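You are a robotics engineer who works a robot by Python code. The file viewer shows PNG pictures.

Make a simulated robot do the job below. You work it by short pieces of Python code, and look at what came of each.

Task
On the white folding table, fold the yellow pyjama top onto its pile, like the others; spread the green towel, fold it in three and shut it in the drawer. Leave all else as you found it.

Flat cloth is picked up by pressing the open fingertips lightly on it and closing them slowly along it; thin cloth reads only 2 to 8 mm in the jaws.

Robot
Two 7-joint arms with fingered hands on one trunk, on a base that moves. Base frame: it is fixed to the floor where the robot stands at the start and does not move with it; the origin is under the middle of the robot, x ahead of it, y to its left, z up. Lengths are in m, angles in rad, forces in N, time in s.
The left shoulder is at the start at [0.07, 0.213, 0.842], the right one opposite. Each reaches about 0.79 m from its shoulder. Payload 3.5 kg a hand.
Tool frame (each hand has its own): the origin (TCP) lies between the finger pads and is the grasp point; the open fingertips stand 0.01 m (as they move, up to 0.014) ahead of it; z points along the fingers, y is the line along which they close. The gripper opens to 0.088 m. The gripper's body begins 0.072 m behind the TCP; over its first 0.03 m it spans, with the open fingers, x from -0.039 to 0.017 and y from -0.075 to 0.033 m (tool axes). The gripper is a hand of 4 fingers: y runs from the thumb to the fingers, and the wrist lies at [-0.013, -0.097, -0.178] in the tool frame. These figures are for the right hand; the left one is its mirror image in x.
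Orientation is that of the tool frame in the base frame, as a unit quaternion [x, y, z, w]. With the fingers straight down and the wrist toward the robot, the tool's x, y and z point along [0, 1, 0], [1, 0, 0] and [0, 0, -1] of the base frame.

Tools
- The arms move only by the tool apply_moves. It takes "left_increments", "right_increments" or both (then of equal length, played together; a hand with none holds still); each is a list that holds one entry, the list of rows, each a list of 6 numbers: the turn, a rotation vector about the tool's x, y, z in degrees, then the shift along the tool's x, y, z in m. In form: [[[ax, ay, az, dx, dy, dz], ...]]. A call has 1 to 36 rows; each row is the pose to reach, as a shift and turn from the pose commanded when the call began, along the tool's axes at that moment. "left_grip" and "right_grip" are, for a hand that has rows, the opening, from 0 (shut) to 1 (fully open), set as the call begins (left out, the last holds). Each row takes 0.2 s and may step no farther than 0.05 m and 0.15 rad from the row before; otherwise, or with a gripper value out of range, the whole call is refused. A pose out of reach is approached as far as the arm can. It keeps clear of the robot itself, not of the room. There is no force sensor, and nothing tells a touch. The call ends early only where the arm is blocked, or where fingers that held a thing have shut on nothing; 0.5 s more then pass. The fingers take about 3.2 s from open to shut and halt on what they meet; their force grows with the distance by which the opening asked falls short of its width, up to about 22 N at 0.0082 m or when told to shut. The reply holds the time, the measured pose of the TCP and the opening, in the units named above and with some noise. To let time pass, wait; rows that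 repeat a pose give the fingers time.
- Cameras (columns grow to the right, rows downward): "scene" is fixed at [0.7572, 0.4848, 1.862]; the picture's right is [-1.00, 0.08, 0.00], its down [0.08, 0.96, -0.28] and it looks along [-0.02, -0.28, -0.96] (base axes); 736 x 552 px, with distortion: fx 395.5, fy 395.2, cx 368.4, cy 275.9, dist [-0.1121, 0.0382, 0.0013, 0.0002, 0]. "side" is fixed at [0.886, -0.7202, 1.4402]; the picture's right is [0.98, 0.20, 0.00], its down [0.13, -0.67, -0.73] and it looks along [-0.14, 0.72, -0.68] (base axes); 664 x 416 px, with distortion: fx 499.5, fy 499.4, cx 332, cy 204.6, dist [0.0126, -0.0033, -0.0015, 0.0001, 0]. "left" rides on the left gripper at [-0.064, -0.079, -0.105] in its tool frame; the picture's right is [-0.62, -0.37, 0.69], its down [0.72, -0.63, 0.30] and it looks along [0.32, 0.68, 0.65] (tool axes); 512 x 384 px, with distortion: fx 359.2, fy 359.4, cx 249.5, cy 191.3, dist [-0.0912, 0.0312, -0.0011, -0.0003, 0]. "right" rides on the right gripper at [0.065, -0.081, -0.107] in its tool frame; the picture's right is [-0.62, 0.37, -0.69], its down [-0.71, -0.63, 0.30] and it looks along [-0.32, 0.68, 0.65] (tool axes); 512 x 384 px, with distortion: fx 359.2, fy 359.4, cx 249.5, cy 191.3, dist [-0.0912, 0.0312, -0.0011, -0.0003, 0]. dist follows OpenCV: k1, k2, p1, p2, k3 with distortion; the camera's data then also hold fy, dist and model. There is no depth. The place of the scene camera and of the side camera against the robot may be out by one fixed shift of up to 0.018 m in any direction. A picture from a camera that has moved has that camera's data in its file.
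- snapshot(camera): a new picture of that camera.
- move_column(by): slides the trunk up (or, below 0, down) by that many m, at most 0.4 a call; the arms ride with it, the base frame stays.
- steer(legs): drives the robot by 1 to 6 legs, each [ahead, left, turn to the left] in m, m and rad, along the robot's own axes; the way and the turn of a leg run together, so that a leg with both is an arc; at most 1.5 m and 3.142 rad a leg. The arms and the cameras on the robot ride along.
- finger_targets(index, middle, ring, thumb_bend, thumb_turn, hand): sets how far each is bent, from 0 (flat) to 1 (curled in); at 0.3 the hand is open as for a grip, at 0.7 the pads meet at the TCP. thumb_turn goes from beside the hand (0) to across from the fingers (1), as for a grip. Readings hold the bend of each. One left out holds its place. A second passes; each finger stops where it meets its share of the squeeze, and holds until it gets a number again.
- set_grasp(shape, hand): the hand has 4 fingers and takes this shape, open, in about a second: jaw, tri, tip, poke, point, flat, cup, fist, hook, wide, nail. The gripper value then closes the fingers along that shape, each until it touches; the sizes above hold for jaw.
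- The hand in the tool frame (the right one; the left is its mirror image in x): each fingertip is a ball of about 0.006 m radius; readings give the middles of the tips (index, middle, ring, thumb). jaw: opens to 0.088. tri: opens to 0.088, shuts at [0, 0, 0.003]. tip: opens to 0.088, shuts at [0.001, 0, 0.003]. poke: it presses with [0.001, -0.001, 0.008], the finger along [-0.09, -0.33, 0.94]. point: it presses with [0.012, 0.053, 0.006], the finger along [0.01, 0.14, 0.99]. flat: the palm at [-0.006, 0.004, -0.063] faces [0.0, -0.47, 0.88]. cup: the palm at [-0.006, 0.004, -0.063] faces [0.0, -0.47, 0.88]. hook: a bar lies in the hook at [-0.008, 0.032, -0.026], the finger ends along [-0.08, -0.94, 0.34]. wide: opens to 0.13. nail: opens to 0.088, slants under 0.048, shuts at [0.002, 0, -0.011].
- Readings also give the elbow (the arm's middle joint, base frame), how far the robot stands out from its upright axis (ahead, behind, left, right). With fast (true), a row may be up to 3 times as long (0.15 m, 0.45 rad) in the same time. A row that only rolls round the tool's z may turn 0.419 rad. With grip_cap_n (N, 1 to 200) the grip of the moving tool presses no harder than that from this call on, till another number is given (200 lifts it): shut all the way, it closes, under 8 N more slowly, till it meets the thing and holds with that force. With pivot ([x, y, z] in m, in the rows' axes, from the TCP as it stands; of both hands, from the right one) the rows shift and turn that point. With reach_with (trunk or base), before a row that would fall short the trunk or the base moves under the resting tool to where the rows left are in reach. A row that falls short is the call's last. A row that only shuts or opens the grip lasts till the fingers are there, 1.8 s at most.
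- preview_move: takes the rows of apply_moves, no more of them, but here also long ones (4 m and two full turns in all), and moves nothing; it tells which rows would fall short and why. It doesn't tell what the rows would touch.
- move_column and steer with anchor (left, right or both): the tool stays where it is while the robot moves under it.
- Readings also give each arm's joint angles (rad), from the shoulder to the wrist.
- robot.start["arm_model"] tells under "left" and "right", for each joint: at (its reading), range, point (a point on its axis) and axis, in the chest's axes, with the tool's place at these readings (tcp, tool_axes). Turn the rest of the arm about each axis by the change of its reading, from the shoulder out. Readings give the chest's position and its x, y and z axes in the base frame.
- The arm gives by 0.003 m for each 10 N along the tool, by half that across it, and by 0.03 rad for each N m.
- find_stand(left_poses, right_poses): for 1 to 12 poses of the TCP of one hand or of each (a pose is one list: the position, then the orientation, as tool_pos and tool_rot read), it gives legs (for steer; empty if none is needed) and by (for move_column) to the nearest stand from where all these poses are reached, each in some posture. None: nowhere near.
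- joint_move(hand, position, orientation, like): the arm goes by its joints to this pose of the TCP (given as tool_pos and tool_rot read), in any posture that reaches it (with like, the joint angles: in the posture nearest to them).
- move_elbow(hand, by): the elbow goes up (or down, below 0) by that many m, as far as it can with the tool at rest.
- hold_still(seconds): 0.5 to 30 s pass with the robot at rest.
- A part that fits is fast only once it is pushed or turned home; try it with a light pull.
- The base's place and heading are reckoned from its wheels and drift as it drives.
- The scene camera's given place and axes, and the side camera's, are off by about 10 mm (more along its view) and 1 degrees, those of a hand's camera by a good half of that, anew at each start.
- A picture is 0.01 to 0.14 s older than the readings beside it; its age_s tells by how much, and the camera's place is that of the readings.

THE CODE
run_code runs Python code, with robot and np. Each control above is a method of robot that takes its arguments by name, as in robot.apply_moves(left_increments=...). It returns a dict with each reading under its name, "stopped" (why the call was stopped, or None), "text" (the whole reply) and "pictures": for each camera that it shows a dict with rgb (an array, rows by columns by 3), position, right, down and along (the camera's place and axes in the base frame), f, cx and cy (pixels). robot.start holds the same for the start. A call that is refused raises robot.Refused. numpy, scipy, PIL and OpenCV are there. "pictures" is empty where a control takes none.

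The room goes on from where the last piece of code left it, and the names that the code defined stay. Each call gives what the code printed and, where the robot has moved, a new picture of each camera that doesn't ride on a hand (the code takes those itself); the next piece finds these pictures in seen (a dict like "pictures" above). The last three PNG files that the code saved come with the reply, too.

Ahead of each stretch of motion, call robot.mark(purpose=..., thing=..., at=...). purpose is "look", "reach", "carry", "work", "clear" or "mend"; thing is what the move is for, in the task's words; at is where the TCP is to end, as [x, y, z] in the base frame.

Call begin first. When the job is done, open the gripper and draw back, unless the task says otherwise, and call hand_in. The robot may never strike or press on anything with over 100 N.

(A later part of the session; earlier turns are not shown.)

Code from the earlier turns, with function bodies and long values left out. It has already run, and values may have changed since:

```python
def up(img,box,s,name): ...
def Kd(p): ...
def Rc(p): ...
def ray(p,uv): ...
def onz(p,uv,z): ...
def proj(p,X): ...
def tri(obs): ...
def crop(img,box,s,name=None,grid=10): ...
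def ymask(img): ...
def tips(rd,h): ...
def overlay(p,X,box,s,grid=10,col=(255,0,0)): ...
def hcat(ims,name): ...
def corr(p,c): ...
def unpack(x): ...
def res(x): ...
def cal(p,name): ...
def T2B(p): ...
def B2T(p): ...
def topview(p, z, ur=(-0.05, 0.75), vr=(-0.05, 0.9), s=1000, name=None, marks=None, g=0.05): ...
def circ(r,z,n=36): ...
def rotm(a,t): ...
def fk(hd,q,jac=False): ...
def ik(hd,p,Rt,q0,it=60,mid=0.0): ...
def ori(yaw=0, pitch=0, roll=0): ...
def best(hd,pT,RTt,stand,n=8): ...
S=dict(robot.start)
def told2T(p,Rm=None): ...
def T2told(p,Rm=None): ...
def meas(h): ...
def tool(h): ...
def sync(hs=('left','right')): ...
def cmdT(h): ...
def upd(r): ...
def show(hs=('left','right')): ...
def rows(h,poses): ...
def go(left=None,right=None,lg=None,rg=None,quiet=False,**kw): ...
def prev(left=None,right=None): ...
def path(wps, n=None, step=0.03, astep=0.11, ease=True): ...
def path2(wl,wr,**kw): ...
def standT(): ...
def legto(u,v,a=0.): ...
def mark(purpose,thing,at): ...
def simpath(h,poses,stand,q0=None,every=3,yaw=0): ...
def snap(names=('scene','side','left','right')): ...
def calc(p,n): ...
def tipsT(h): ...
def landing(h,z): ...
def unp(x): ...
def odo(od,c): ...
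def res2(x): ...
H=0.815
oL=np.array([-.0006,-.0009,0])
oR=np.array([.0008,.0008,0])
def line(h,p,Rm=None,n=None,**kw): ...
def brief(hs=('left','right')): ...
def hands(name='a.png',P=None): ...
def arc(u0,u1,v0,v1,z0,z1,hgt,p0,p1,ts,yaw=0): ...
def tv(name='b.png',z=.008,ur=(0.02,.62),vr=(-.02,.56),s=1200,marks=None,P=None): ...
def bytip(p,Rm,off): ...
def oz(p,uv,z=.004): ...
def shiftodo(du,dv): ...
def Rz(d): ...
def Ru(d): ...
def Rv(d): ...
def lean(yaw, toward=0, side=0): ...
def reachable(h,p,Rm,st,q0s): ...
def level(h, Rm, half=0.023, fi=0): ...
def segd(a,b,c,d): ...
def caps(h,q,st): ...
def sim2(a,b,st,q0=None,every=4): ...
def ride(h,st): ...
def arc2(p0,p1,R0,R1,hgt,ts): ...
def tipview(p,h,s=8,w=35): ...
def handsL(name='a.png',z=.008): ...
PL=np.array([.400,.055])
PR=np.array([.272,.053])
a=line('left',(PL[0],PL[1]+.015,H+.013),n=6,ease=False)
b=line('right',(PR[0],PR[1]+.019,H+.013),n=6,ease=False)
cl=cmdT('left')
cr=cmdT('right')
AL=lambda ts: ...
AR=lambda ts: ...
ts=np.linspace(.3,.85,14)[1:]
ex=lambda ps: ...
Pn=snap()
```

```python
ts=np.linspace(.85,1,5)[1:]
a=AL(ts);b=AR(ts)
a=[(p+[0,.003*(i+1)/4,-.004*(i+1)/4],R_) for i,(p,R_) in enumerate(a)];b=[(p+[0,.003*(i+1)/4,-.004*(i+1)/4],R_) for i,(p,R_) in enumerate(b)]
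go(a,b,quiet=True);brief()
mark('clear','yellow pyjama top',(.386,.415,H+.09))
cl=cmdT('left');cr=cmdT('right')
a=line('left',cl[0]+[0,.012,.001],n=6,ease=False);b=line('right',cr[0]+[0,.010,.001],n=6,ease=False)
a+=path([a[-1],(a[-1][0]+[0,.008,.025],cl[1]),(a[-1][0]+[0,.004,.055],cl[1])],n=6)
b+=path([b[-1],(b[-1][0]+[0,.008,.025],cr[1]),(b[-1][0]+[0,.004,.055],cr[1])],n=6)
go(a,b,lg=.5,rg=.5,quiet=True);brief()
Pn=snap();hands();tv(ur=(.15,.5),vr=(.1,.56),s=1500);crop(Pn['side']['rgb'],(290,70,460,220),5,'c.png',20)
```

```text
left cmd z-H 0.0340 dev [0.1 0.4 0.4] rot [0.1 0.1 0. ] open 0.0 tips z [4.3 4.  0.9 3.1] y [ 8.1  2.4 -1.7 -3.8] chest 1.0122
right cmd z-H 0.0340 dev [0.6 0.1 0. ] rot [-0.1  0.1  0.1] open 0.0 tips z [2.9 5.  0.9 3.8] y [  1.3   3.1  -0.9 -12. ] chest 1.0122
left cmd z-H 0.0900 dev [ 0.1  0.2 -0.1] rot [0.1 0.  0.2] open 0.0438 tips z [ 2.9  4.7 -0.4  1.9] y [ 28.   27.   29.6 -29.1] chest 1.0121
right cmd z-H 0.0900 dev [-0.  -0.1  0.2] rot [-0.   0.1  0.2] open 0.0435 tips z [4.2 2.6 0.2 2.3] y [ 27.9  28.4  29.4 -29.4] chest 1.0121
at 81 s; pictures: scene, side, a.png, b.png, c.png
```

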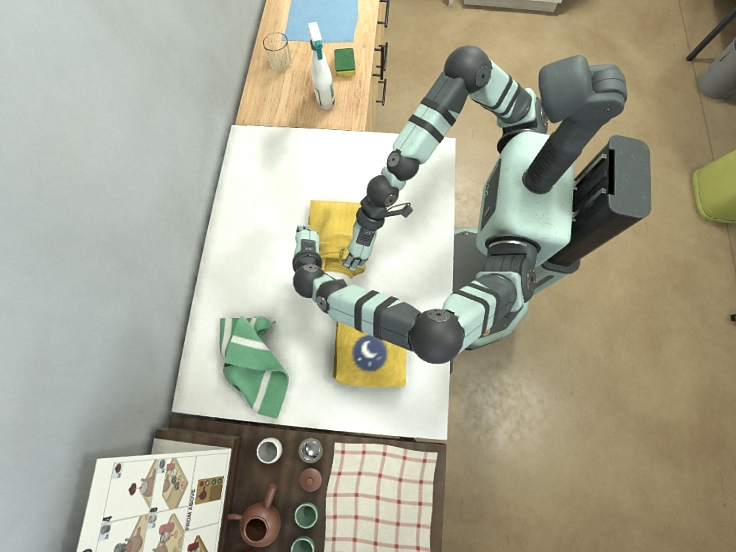

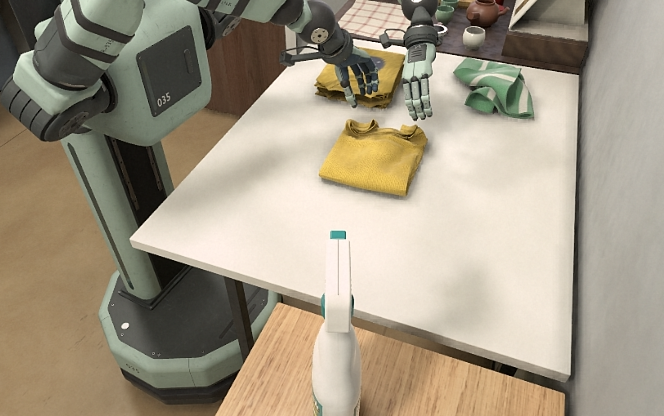

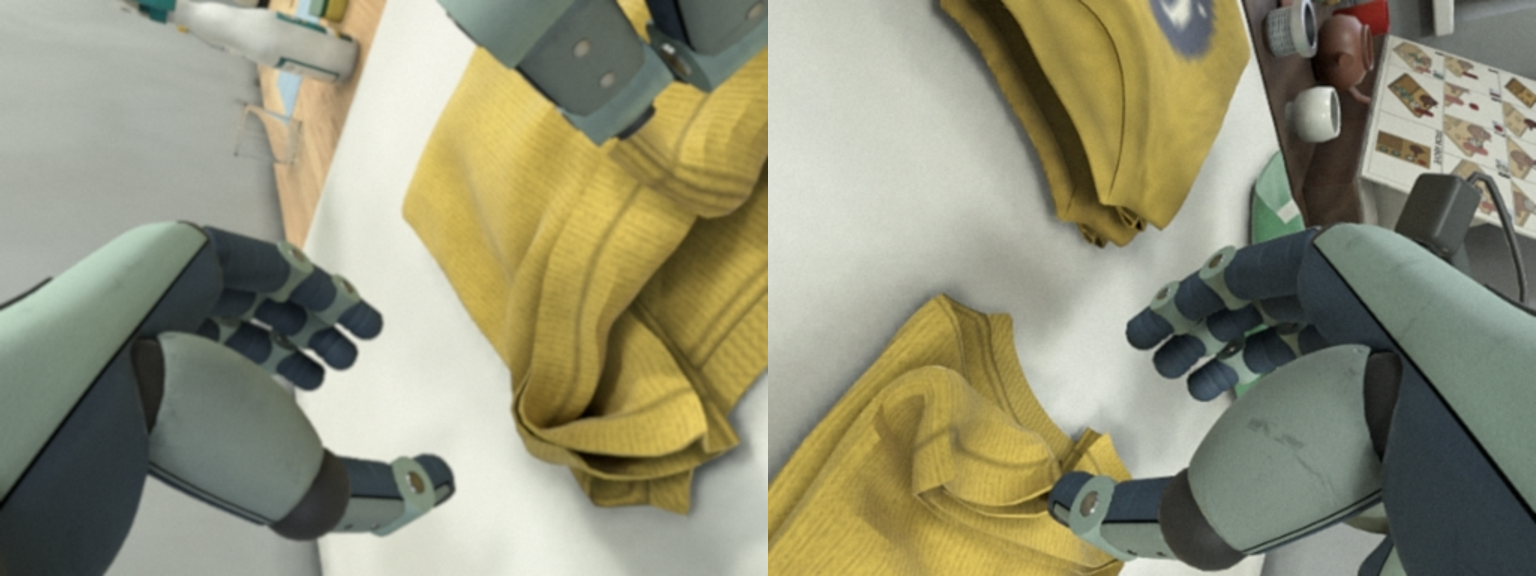

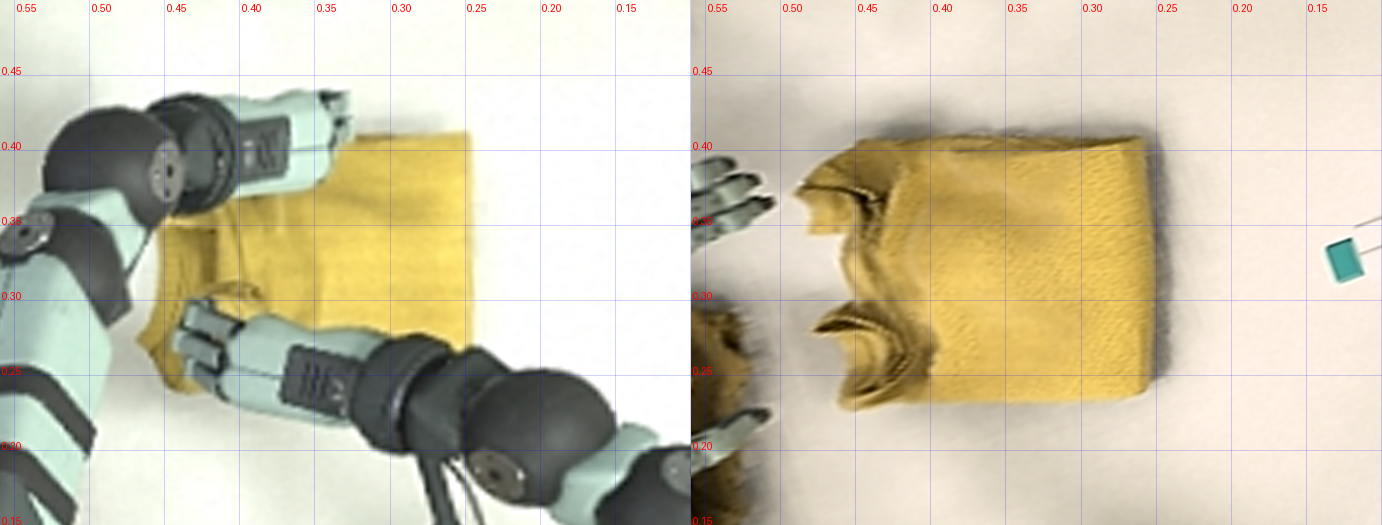

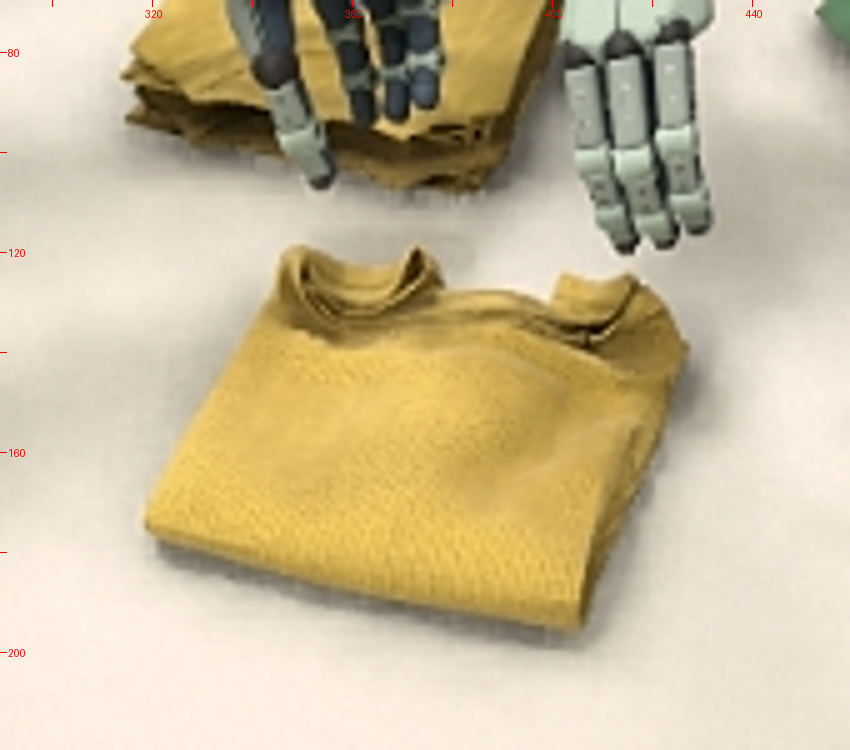

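```python
l7=calc(Pn['left'],'left');r7=calc(Pn['right'],'right');SDn=cal(Pn['side'],'side');SCn=cal(Pn['scene'],'scene')
crop(Pn['left']['rgb'],(250,30,512,360),3,'a.png',20);crop(Pn['right']['rgb'],(0,170,260,384),4,'b.png',20)
hcat([crop(Pn['side']['rgb'],(335,108,432,150),10),crop(Pn['scene']['rgb'],(300,225,375,285),7)],'c.png')
print(B2T(tri([(SDn,(319,175)),(SCn,(369,203))])[0]),B2T(tri([(SDn,(406,194)),(SCn,(311,200.5)),(l7,(269,141))])[0]))
```

```text
[0.2434 0.2485 0.8321] [0.4084 0.252  0.8353]
at 81 s; pictures: a.png, b.png, c.png
```

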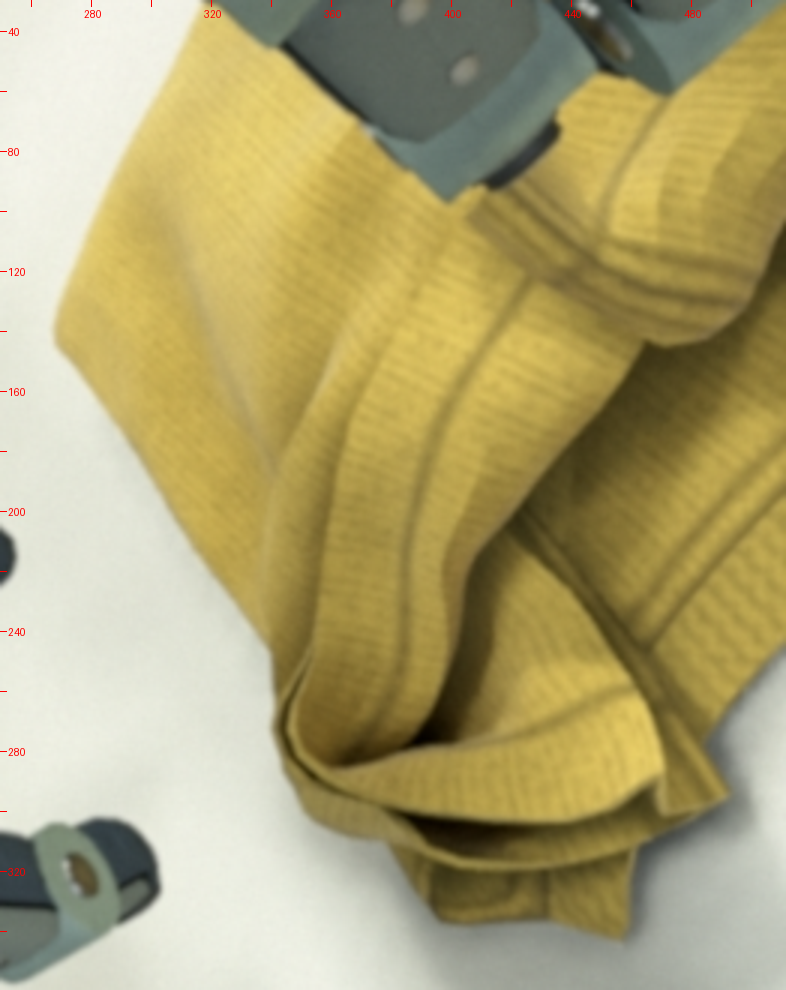

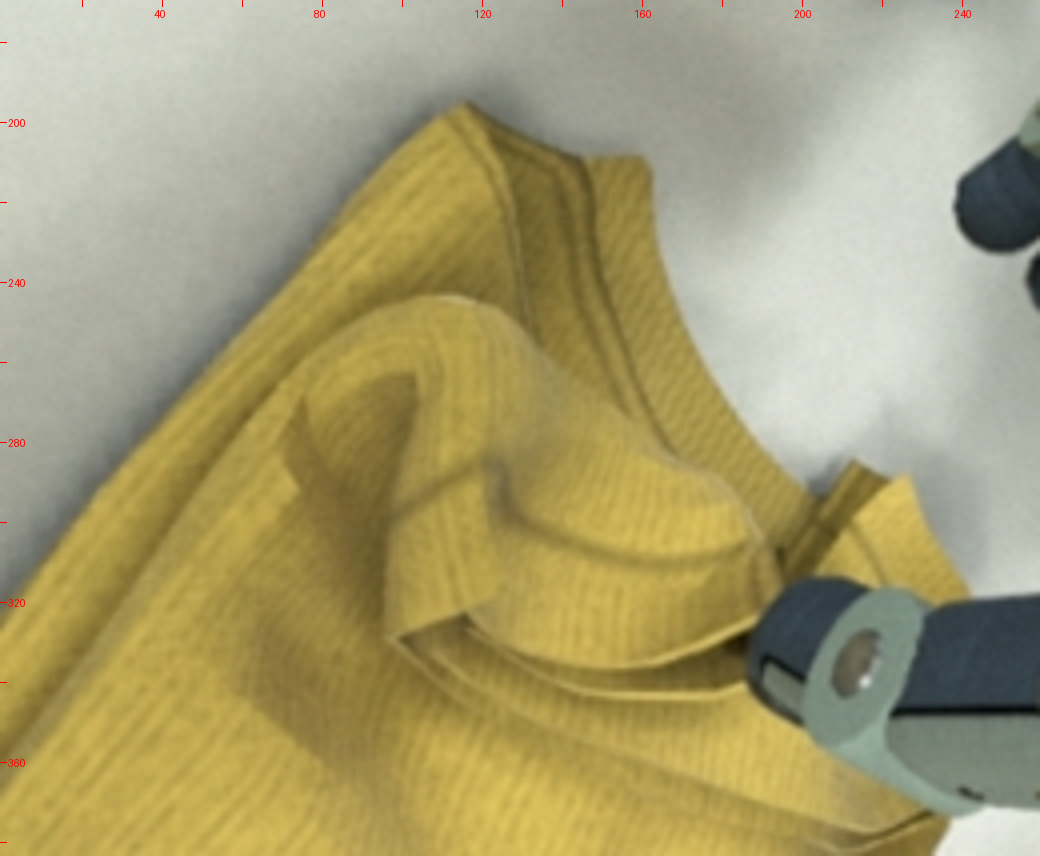

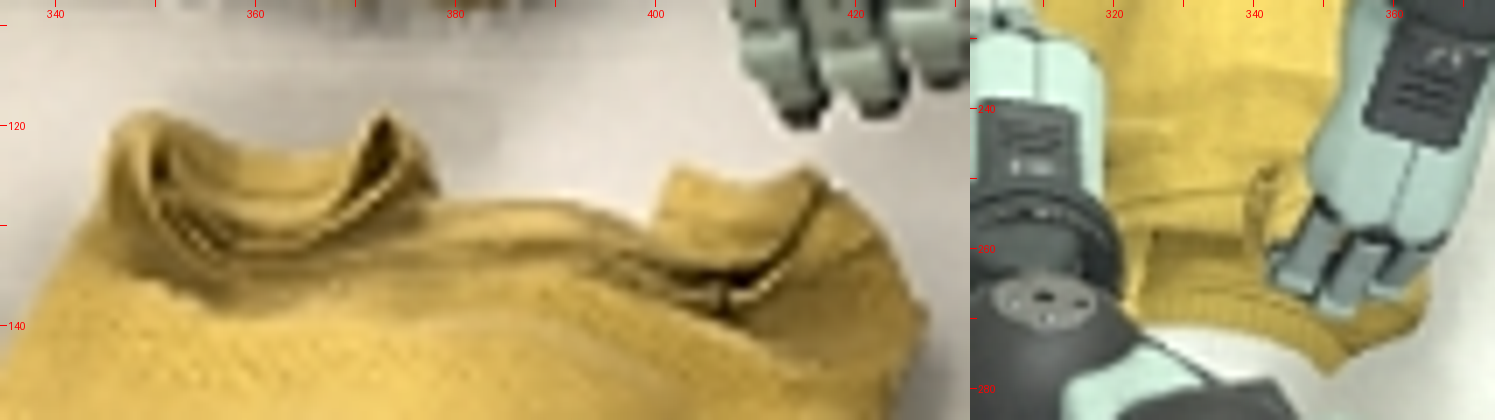

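```python
for n,o in dict(seamtip=[(SDn,(373,119.5)),(SCn,(343,248.5)),(l7,(405,100))],nearcorner=[(SDn,(350,125.5)),(r7,(97,330))],farseam=[(SDn,(402,124.5)),(r7,(213,285)),(l7,(491,296))],farcorner=[(SDn,(416,124.5)),(r7,(226,288)),(l7,(465,312))],uvalley=[(SDn,(359,133)),(r7,(150,343))]).items():
    Xp,r=tri(o);print(n,B2T(Xp)-[0,0,H],r)
print(cmdT('left')[0],cmdT('right')[0]);print(tipsT('left')-[0,0,H]);print(tipsT('right')-[0,0,H])
```

```text
seamtip [0.2994 0.4059 0.0546] [0.0011, 0.0029, 0.0032]
nearcorner [0.2556 0.383  0.0428] [0.0035, 0.0035]
farseam [0.3462 0.4645 0.0126] [0.0049, 0.0058, 0.0014]
farcorner [0.3657 0.4689 0.013 ] [0.0124, 0.0073, 0.0077]
uvalley [0.2811 0.3871 0.0372] [0.0067, 0.0067]
[0.386 0.421 0.905] [0.26  0.422 0.905]
[[0.3821 0.3929 0.0902]
 [0.396  0.3944 0.0931]
 [0.4076 0.3935 0.1031]
 [0.3859 0.4495 0.0829]]
[[0.2595 0.4496 0.0831]
 [0.2715 0.4495 0.0892]
 [0.284  0.4499 0.0963]
 [0.2584 0.3925 0.0897]]
at 81 s; pictures: none, as the robot has not moved
```

```python
def stnow():
    u,v,a=standT();return (u,v,S['chest position'][2],np.degrees(a))
Rs=lean(88,4,14);fo=(-.009,.028,.003)
wr=[cmdT('right'),bytip((.288,.385,H+.08),Rs,fo),bytip((.290,.358,H+.058),Rs,fo),bytip((.290,.368,H+.043),Rs,fo)]
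wl=[cmdT('left'),((.45,.39,H+.10),lean(-90,15,0))]
a,b=path2(wl,wr,step=.02)
b2=path([wr[-1],bytip((.290,.405,H+.040),Rs,fo),bytip((.290,.435,H+.031),Rs,fo),bytip((.290,.465,H+.025),Rs,fo)],step=.012)
sim2(a,b+b2,stnow(),every=2);r=prev(a+[a[-1]]*len(b2),b+b2)
```

```text
0  l [0.391 0.419 0.091] e0.000 mg0.49(j1) r [0.263 0.413 0.09 ] e0.000 mg0.23(j2) gap 0.038 cam-palm bottle 0.34
2  l [0.409 0.41  0.094] e0.000 mg0.54(j1) r [0.274 0.38  0.09 ] e0.000 mg0.27(j2) gap 0.053 cam-palm bottle 0.31
4  l [0.427 0.401 0.096] e0.000 mg0.60(j1) r [0.279 0.348 0.085] e0.000 mg0.29(j2) gap 0.070 palm-palm bottle 0.29
6  l [0.445 0.392 0.099] e0.000 mg0.66(j1) r [0.28  0.335 0.059] e0.000 mg0.33(j2) gap 0.092 cam-palm bottle 0.27
8  l [0.45 0.39 0.1 ] e0.000 mg0.68(j1) r [0.28  0.346 0.052] e0.000 mg0.30(j2) gap 0.089 cam-palm bottle 0.28
10  l [0.45 0.39 0.1 ] e0.000 mg0.67(j1) r [0.28  0.365 0.051] e0.000 mg0.24(j2) gap 0.076 cam-palm bottle 0.29
12  l [0.45 0.39 0.1 ] e0.000 mg0.67(j1) r [0.28  0.386 0.047] e0.000 mg0.18(j2) gap 0.065 cam-palm bottle 0.30
14  l [0.45 0.39 0.1 ] e0.000 mg0.67(j1) r [0.28  0.406 0.041] e0.000 mg0.11(j2) gap 0.055 cam-wrist bottle 0.31
16  l [0.45 0.39 0.1 ] e0.000 mg0.67(j1) r [0.28  0.426 0.036] e0.000 mg0.04(j2) gap 0.040 cam-wrist bottle 0.32
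18  l [0.45 0.39 0.1 ] e0.000 mg0.67(j1) r [0.28  0.439 0.034] e0.006 mg0.03(j2) gap 0.036 cam-wrist bottle 0.31
right hand would fall short: row 19 (row 19: the arm would meet the robot's body; short by 0.004 m and 0.0 rad; the last pose is in reach with the trunk moved by 0.1 m; with reach_with the robot looks for a place from which the rows are in reach)
left fingertips at the last pose, as now bent (base frame): [[0.935, 0.063, 0.911], [0.949, 0.061, 0.913], [0.961, 0.058, 0.921], [0.949, 0.119, 0.913]]
right fingertips at the last pose, as now bent (base frame): [[0.785, 0.194, 0.838], [0.798, 0.191, 0.84], [0.812, 0.19, 0.843], [0.778, 0.139, 0.854]]
at 81 s; pictures: scene, side
```

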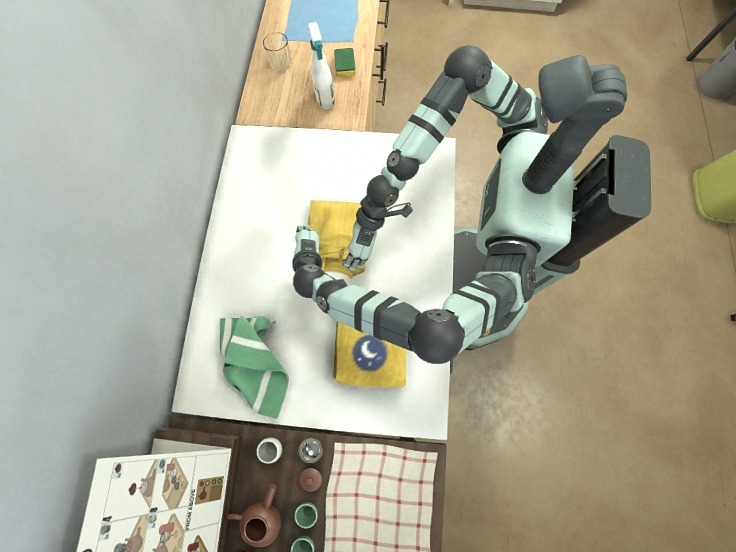

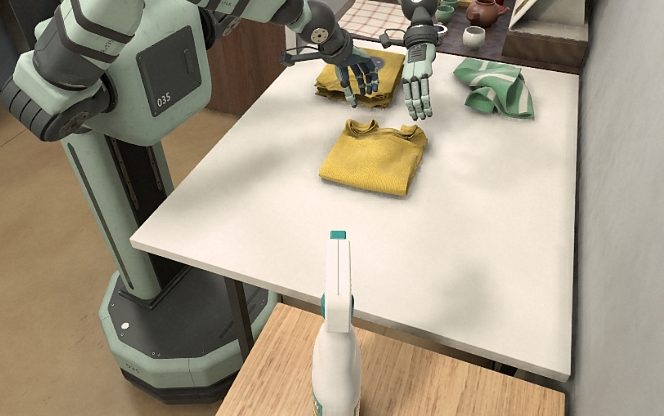

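```python
mark('mend','yellow pyjama top',bytip((.290,.455,H+.027),Rs,fo)[0])
b2=path([wr[-1],bytip((.290,.41,H+.0395),Rs,fo)],step=.012)
go(a,b+b2,quiet=True);brief(['right'])
Pn=snap();hands();crop(Pn['side']['rgb'],(290,70,460,220),5,'c.png',20)
```

```text
right cmd z-H 0.0484 dev [-0.5  0.5 -0.3] rot [-0.  -0.1  0. ] open 0.0435 tips z [4.2 2.6 0.2 2.3] y [ 27.9  28.4  29.4 -29.4] chest 1.0121
at 84 s; pictures: scene, side, a.png, c.png
```

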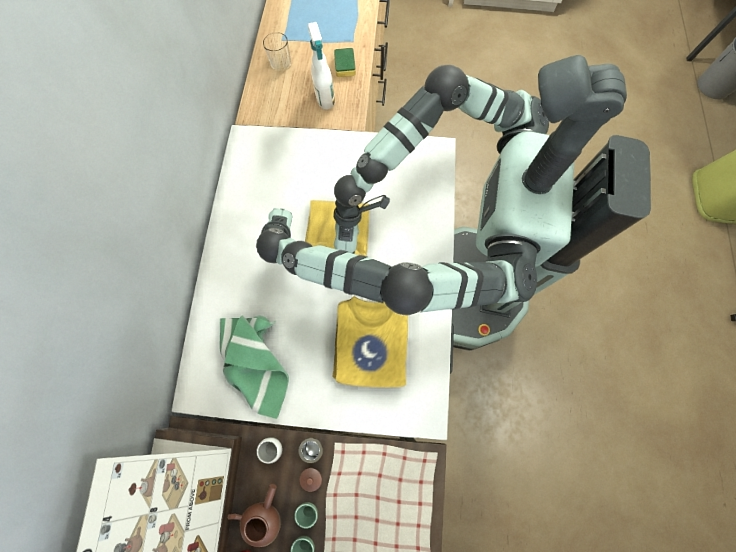

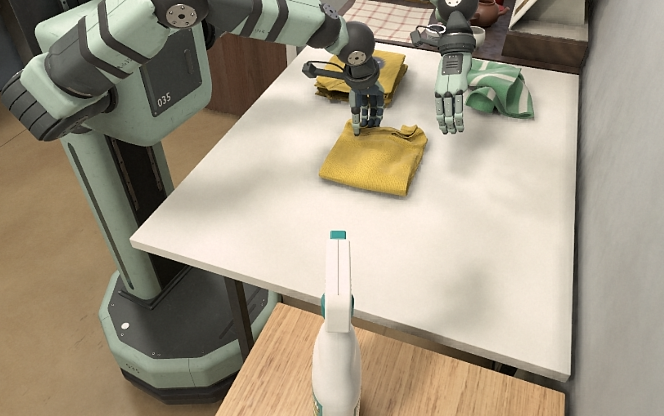

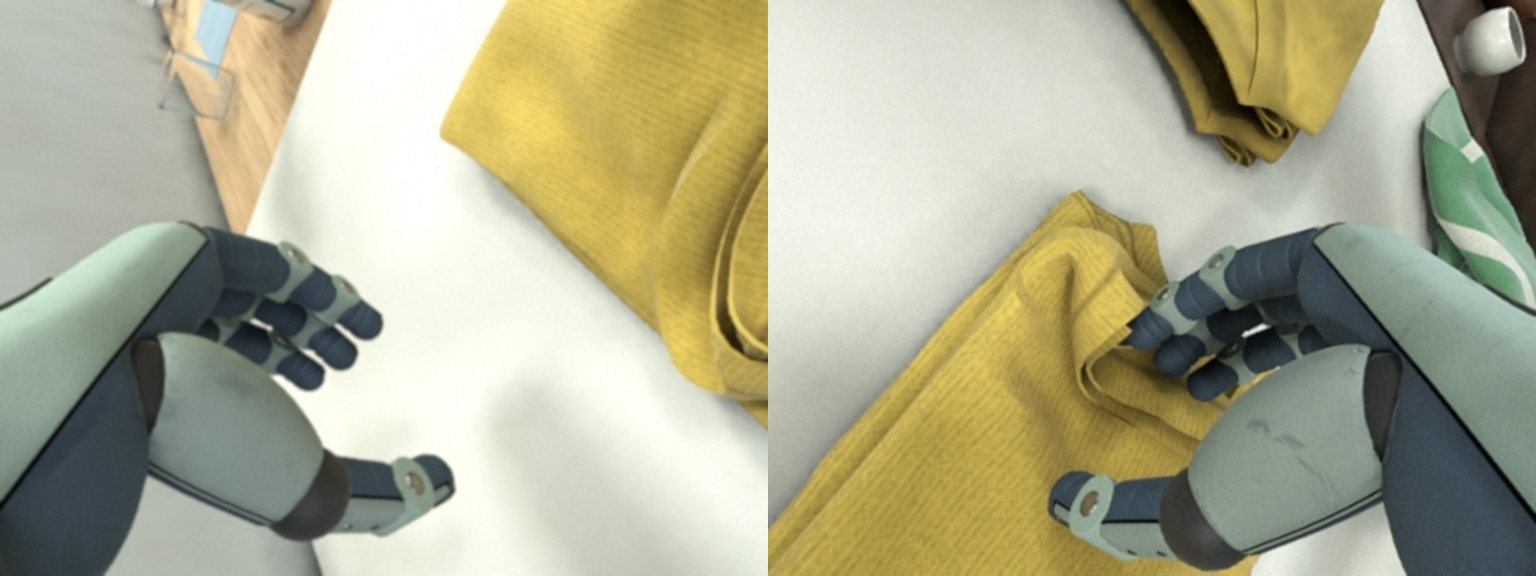

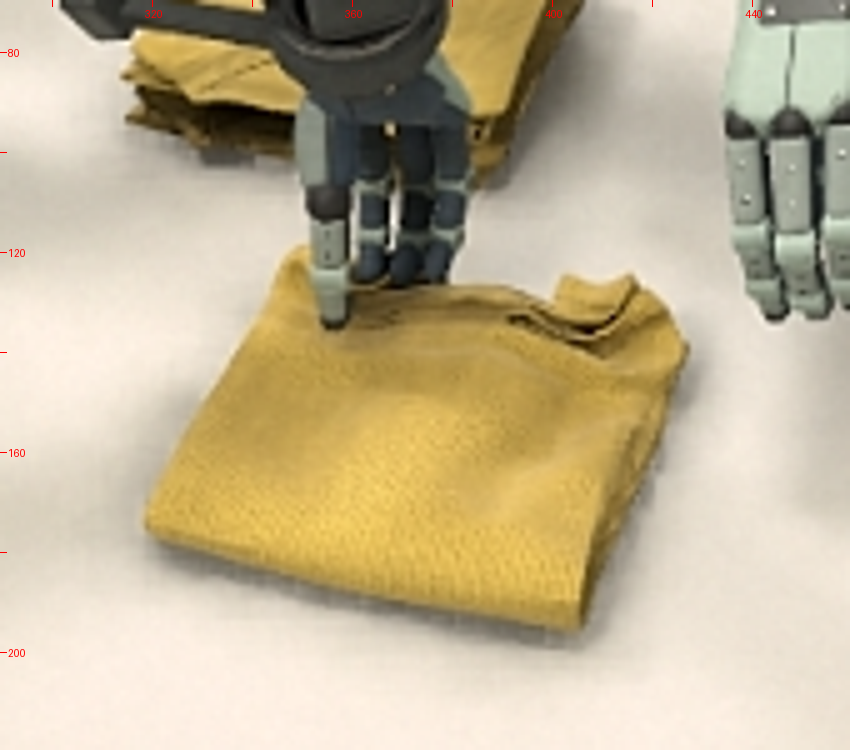

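```python
b=path([cmdT('right'),bytip((.290,.415,H+.031),Rs,fo),bytip((.290,.435,H+.026),Rs,fo),bytip((.290,.457,H+.022),lean(88,4,12),fo)],step=.009)
go(right=b,quiet=True);brief(['right'])
Pn=snap();hands('b.png')
mark('reach','yellow pyjama top',(.27,.36,H+.085))
c=cmdT('right');b=path([c,(c[0]+[0,0,.03],lean(88,4,8)),((.272,.37,H+.09),lean(88,4,0))],step=.025)
go(right=b,quiet=True)
Pn=snap();hands();crop(Pn['side']['rgb'],(290,70,460,220),5,'c.png',20)
```

```text
right cmd z-H 0.0300 dev [0.  1.  0.2] rot [ 0.1  0.1 -0. ] open 0.0435 tips z [4.2 2.6 0.2 2.3] y [ 27.9  28.4  29.4 -29.4] chest 1.0119
at 88 s; pictures: scene, side, b.png, a.png, c.png
```

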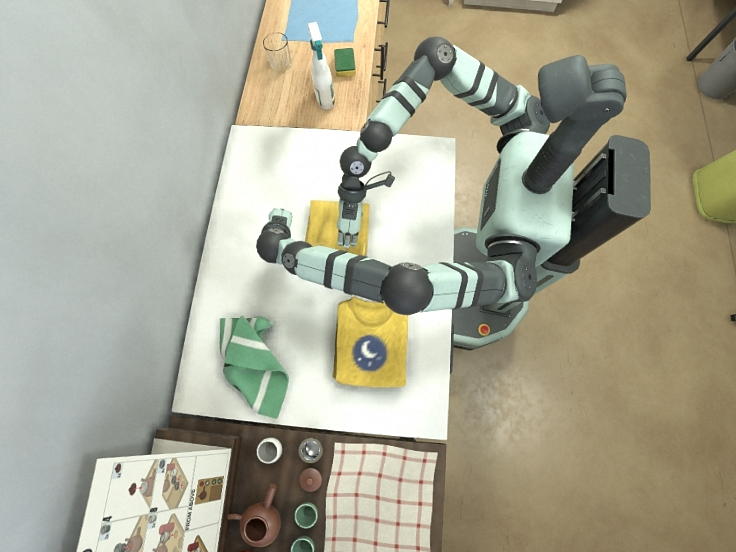

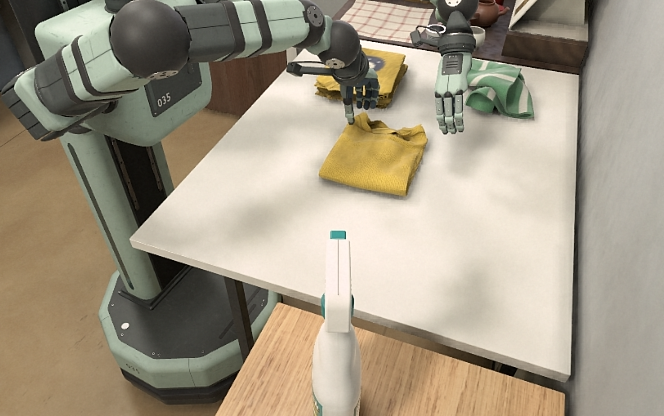

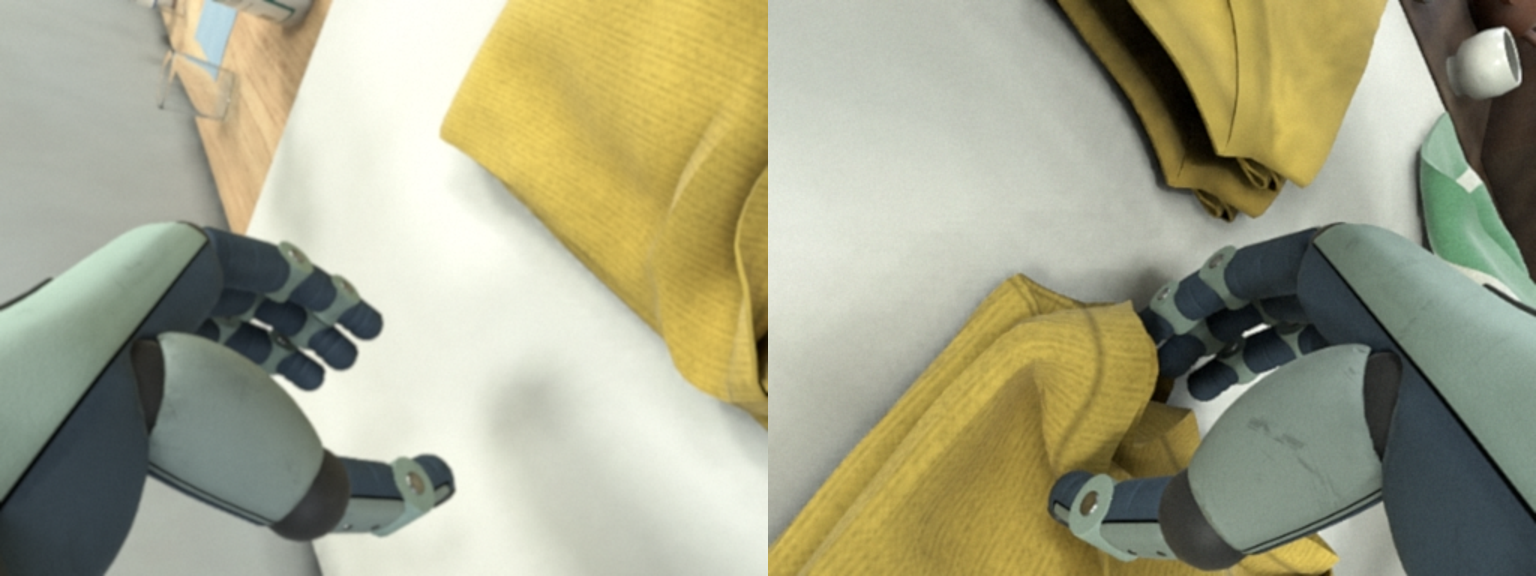

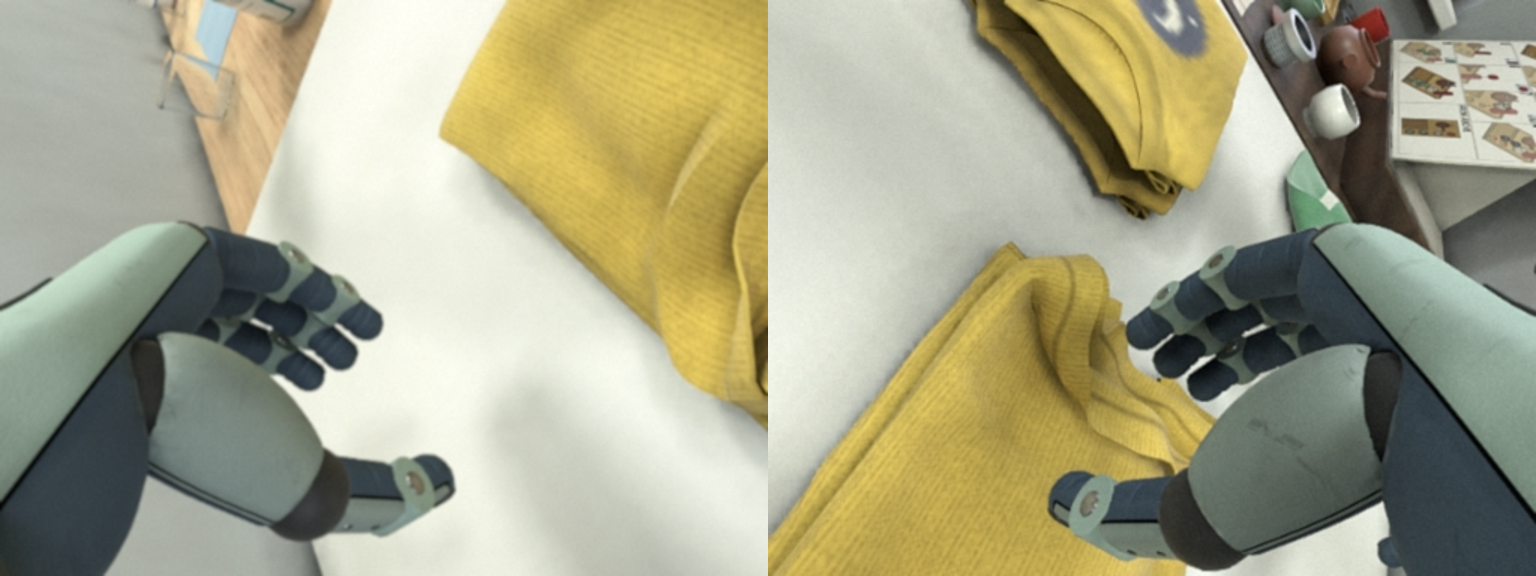

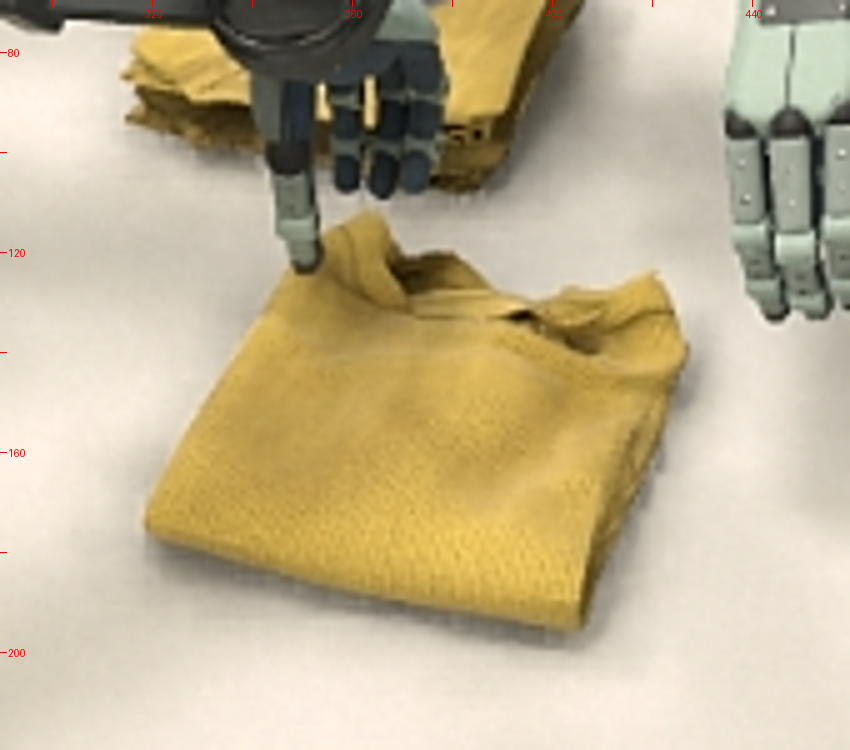

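```python
def edgepose(h,u,vin,zin,s,side,tw):
    Rm=lean(-90 if h=='left' else 90,tw,side)
    off=(0,-s/2,.003) if h=='left' else (0,s/2,.0035)
    return bytip((u,vin,H+zin),Rm,off)
EL=lambda z,s=.040,side=-17,v=.277:edgepose('left',.385,v,z,s,side,4)
ER=lambda z,s=.040,side=-17,v=.275:edgepose('right',.264,v,z,s,side,4)
wl=[cmdT('left'),((.42,.31,H+.085),lean(-90,8,-8)),EL(.045)];wr=[cmdT('right'),((.266,.28,H+.08),lean(90,4,-10)),ER(.045)]
a,b=path2(wl,wr,step=.025)
a2=path([wl[-1],EL(.018),EL(.018,.014,-26),((.385,.25,H+.12),lean(-90,4,-12)),((.385,.21,H+.27),lean(-90,4,0))],n=12)
b2=path([wr[-1],ER(.018),ER(.018,.014,-26),((.264,.25,H+.12),lean(90,4,-12)),((.264,.21,H+.27),lean(90,4,0))],n=12)
qs=sim2(a+a2,b+b2,stnow(),every=2)
for st in[(-.29,.60,1.012,0),(-.29,.62,1.012,5),(-.27,.62,1.012,5),(-.25,.60,1.012,8)]:
    print(st)
    sim2(path([((.265,.50,H+.26),lean(-90,4,0)),((.265,.6,H+.19),lean(-90,4,10)),((.265,.735,H+.06),lean(-90,4,22))],n=8),path([((.144,.50,H+.26),lean(90,4,0)),((.144,.6,H+.19),lean(90,4,10)),((.144,.735,H+.06),lean(90,4,22))],n=8),st,qs,every=7)
```

```text
0  l [0.447 0.38  0.1  ] e0.000 mg0.68(j1) r [0.271 0.36  0.09 ] e0.000 mg0.50(j2) gap 0.071 cam-palm bottle 0.25
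2  l [0.434 0.341 0.094] e0.000 mg0.68(j2) r [0.269 0.322 0.088] e0.000 mg0.66(j2) gap 0.067 cam-palm bottle 0.22
4  l [0.418 0.306 0.083] e0.000 mg0.58(j2) r [0.267 0.29  0.083] e0.000 mg0.78(j4) gap 0.058 cam-palm bottle 0.19
6  l [0.399 0.275 0.062] e0.000 mg0.47(j2) r [0.265 0.267 0.067] e0.000 mg0.73(j4) gap 0.044 cam-palm bottle 0.17
8  l [0.385 0.257 0.042] e0.000 mg0.41(j2) r [0.264 0.255 0.042] e0.000 mg0.70(j4) gap 0.038 cam-palm bottle 0.16
10  l [0.385 0.259 0.015] e0.000 mg0.39(j2) r [0.264 0.257 0.016] e0.000 mg0.71(j4) gap 0.038 cam-palm bottle 0.16
12  l [0.385 0.267 0.035] e0.000 mg0.38(j2) r [0.264 0.265 0.035] e0.000 mg0.71(j4) gap 0.038 cam-palm bottle 0.16
14  l [0.385 0.252 0.11 ] e0.000 mg0.47(j2) r [0.264 0.252 0.111] e0.000 mg0.73(j4) gap 0.037 cam-palm bottle 0.17
16  l [0.385 0.237 0.173] e0.000 mg0.49(j2) r [0.264 0.238 0.173] e0.000 mg0.63(j1) gap 0.036 cam-palm bottle 0.19
18  l [0.385 0.221 0.235] e0.000 mg0.46(j2) r [0.264 0.221 0.235] e0.000 mg0.50(j1) gap 0.037 cam-palm bottle 0.23
20  l [0.385 0.21  0.27 ] e0.000 mg0.43(j2) r [0.264 0.21  0.27 ] e0.000 mg0.42(j1) gap 0.037 cam-palm bottle 0.24
(-0.29, 0.6, 1.012, 0)
0  l [0.265 0.519 0.248] e0.000 mg0.32(j2) r [0.144 0.519 0.248] e0.000 mg0.33(j1) gap 0.037 cam-palm bottle 0.52
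7  l [0.265 0.735 0.06 ] e0.000 mg0.91(j1) r [0.144 0.735 0.06 ] e0.000 mg0.13(j2) gap 0.037 cam-palm bottle 0.63
(-0.29, 0.62, 1.012, 5)
0  l [0.265 0.519 0.248] e0.003 mg0.03(j2) r [0.144 0.519 0.248] e0.000 mg0.23(j1) gap 0.036 cam-palm bottle 0.52
7  l [0.265 0.735 0.06 ] e0.000 mg0.87(j2) r [0.144 0.735 0.06 ] e0.000 mg0.32(j2) gap 0.037 cam-palm bottle 0.62
(-0.27, 0.62, 1.012, 5)
0  l [0.265 0.519 0.248] e0.000 mg0.17(j2) r [0.144 0.519 0.248] e0.000 mg0.21(j1) gap 0.037 cam-palm bottle 0.51
7  l [0.265 0.735 0.06 ] e0.000 mg0.94(j1) r [0.144 0.735 0.06 ] e0.000 mg0.34(j2) gap 0.037 cam-palm bottle 0.60
(-0.25, 0.6, 1.012, 8)
0  l [0.265 0.519 0.248] e0.000 mg0.22(j2) r [0.144 0.519 0.248] e0.000 mg0.18(j1) gap 0.037 cam-palm bottle 0.48
7  l [0.265 0.735 0.06 ] e0.000 mg0.93(j1) r [0.144 0.735 0.06 ] e0.000 mg0.35(j2) gap 0.037 cam-palm bottle 0.59
at 88 s; pictures: none, as the robot has not moved
```

```python
mark('reach','yellow pyjama top',EL(.018)[0])
r=prev(a,b)
go(a,b,lg=.32,rg=.32,quiet=True);brief()
print(tipsT('left')-[0,0,H]);print(tipsT('right')-[0,0,H])
Pn=snap()
ims=[]
for h in('left','right'):
    T=tipsT(h)-[0,0,.027];ims.append(overlay(calc(Pn[h],h),T2B(T)+(oL if h=='left' else oR),(0,0,512,384),2,0).resize((768,576)))
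hcat(ims,'a.png');crop(Pn['side']['rgb'],(280,100,450,230),5,'c.png',20)
```

```text
every row is in reach
left fingertips at the last pose, as now bent (base frame): [[0.848, -0.054, 0.845], [0.862, -0.057, 0.845], [0.875, -0.061, 0.85], [0.862, -0.002, 0.863]]
right fingertips at the last pose, as now bent (base frame): [[0.737, 0.017, 0.861], [0.751, 0.014, 0.863], [0.764, 0.012, 0.867], [0.733, -0.038, 0.847]]
left cmd z-H 0.0420 dev [0.1 0.2 0.1] rot [-0. -0. -0.] open 0.0283 tips z [ 3.   2.8 -0.4  2.4] y [ 19.8  19.3  21.1 -21.4] chest 1.0121
right cmd z-H 0.0425 dev [ 0.3  0.2 -0.4] rot [-0.3 -0.2  0.2] open 0.0287 tips z [ 2.7  3.  -0.1  1.5] y [ 20.5  20.4  21.8 -21.6] chest 1.0121
[[0.3807 0.2392 0.0332]
 [0.3944 0.2393 0.0344]
 [0.4071 0.2364 0.0378]
 [0.3849 0.2783 0.0461]]
[[0.2598 0.2756 0.0451]
 [0.2737 0.2753 0.0458]
 [0.2866 0.2756 0.0501]
 [0.2638 0.2348 0.0344]]
at 91 s; pictures: scene, side, a.png, c.png
```

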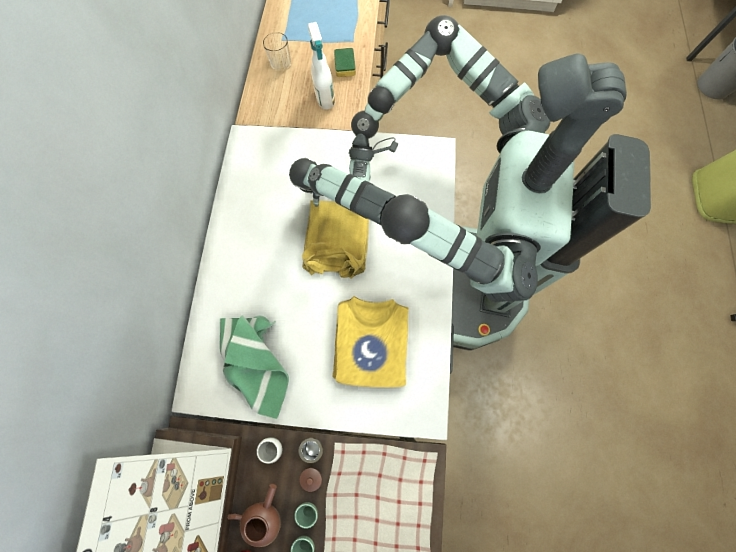

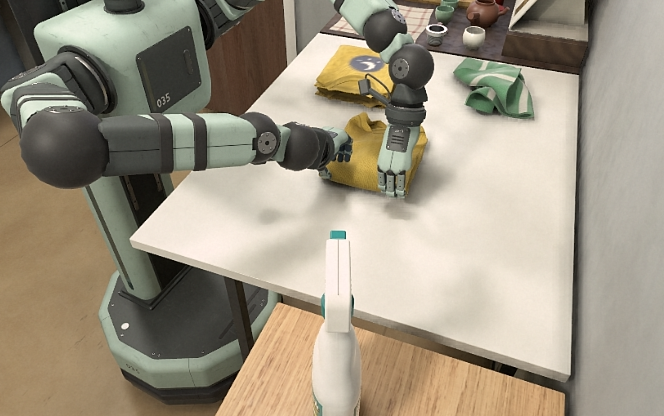

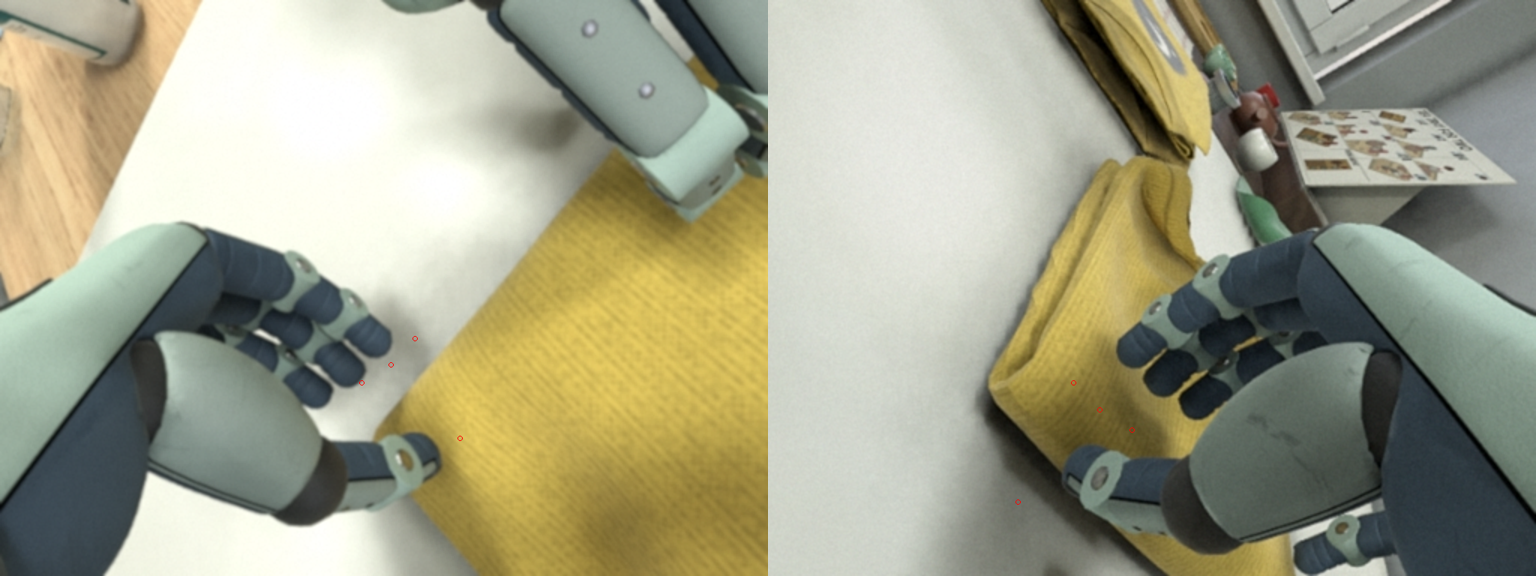

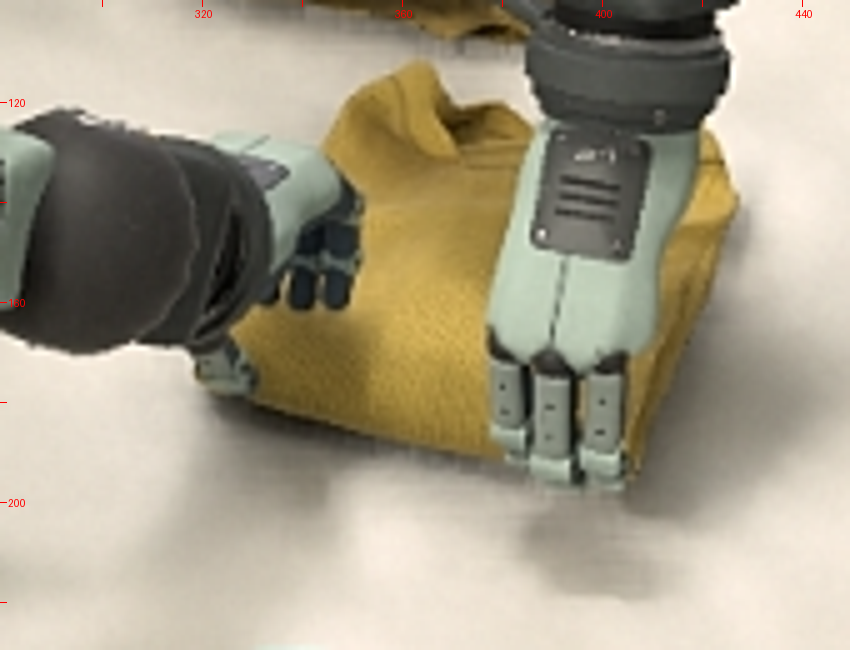

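```python
a=path([cmdT('left'),EL(.0175,v=.278)],n=5);b=path([cmdT('right'),ER(.0165,v=.277)],n=5)
go(a,b,quiet=True);brief()
mark('carry','yellow pyjama top',EL(.0175,.014,-30)[0])
ss=[.034,.028,.023,.018,.015,.015,.015,.015]
sd_=[-min(30,np.degrees(np.arcsin(.0117/s))) for s in ss]
go([EL(.0175,s,p,.278) for s,p in zip(ss,sd_)],[ER(.0165,s,p,.277) for s,p in zip(ss,sd_)],lg=0,rg=0,quiet=True);brief()
Pn=snap();hands();crop(Pn['side']['rgb'],(280,100,450,230),5,'c.png',20)
```

```text
left cmd z-H 0.0145 dev [-0.3 -1.   3.5] rot [-0.3 -0.1 -0. ] open 0.0283 tips z [ 3.6  2.8 -0.4  2.4] y [ 19.2  19.3  21.1 -21.4] chest 1.0136
right cmd z-H 0.0140 dev [-0.5 -1.   5.1] rot [-0.1 -0.6  0. ] open 0.0291 tips z [ 2.7  3.  -0.1  2. ] y [ 20.5  20.4  21.8 -20.3] chest 1.0136
left cmd z-H 0.0163 dev [ 0.1 -0.2  1.4] rot [ 0.3  0.1 -0.2] open 0.0 tips z [3.4 2.7 1.2 4.2] y [ 3.6  2.  -0.9 -9.9] chest 1.0132
right cmd z-H 0.0158 dev [0.8 0.5 3.7] rot [ 0.  -0.3 -0.1] open 0.0 tips z [3.8 3.7 1.2 3. ] y [  3.9   3.6   0.8 -11.3] chest 1.0132
at 96 s; pictures: scene, side, a.png, c.png
```

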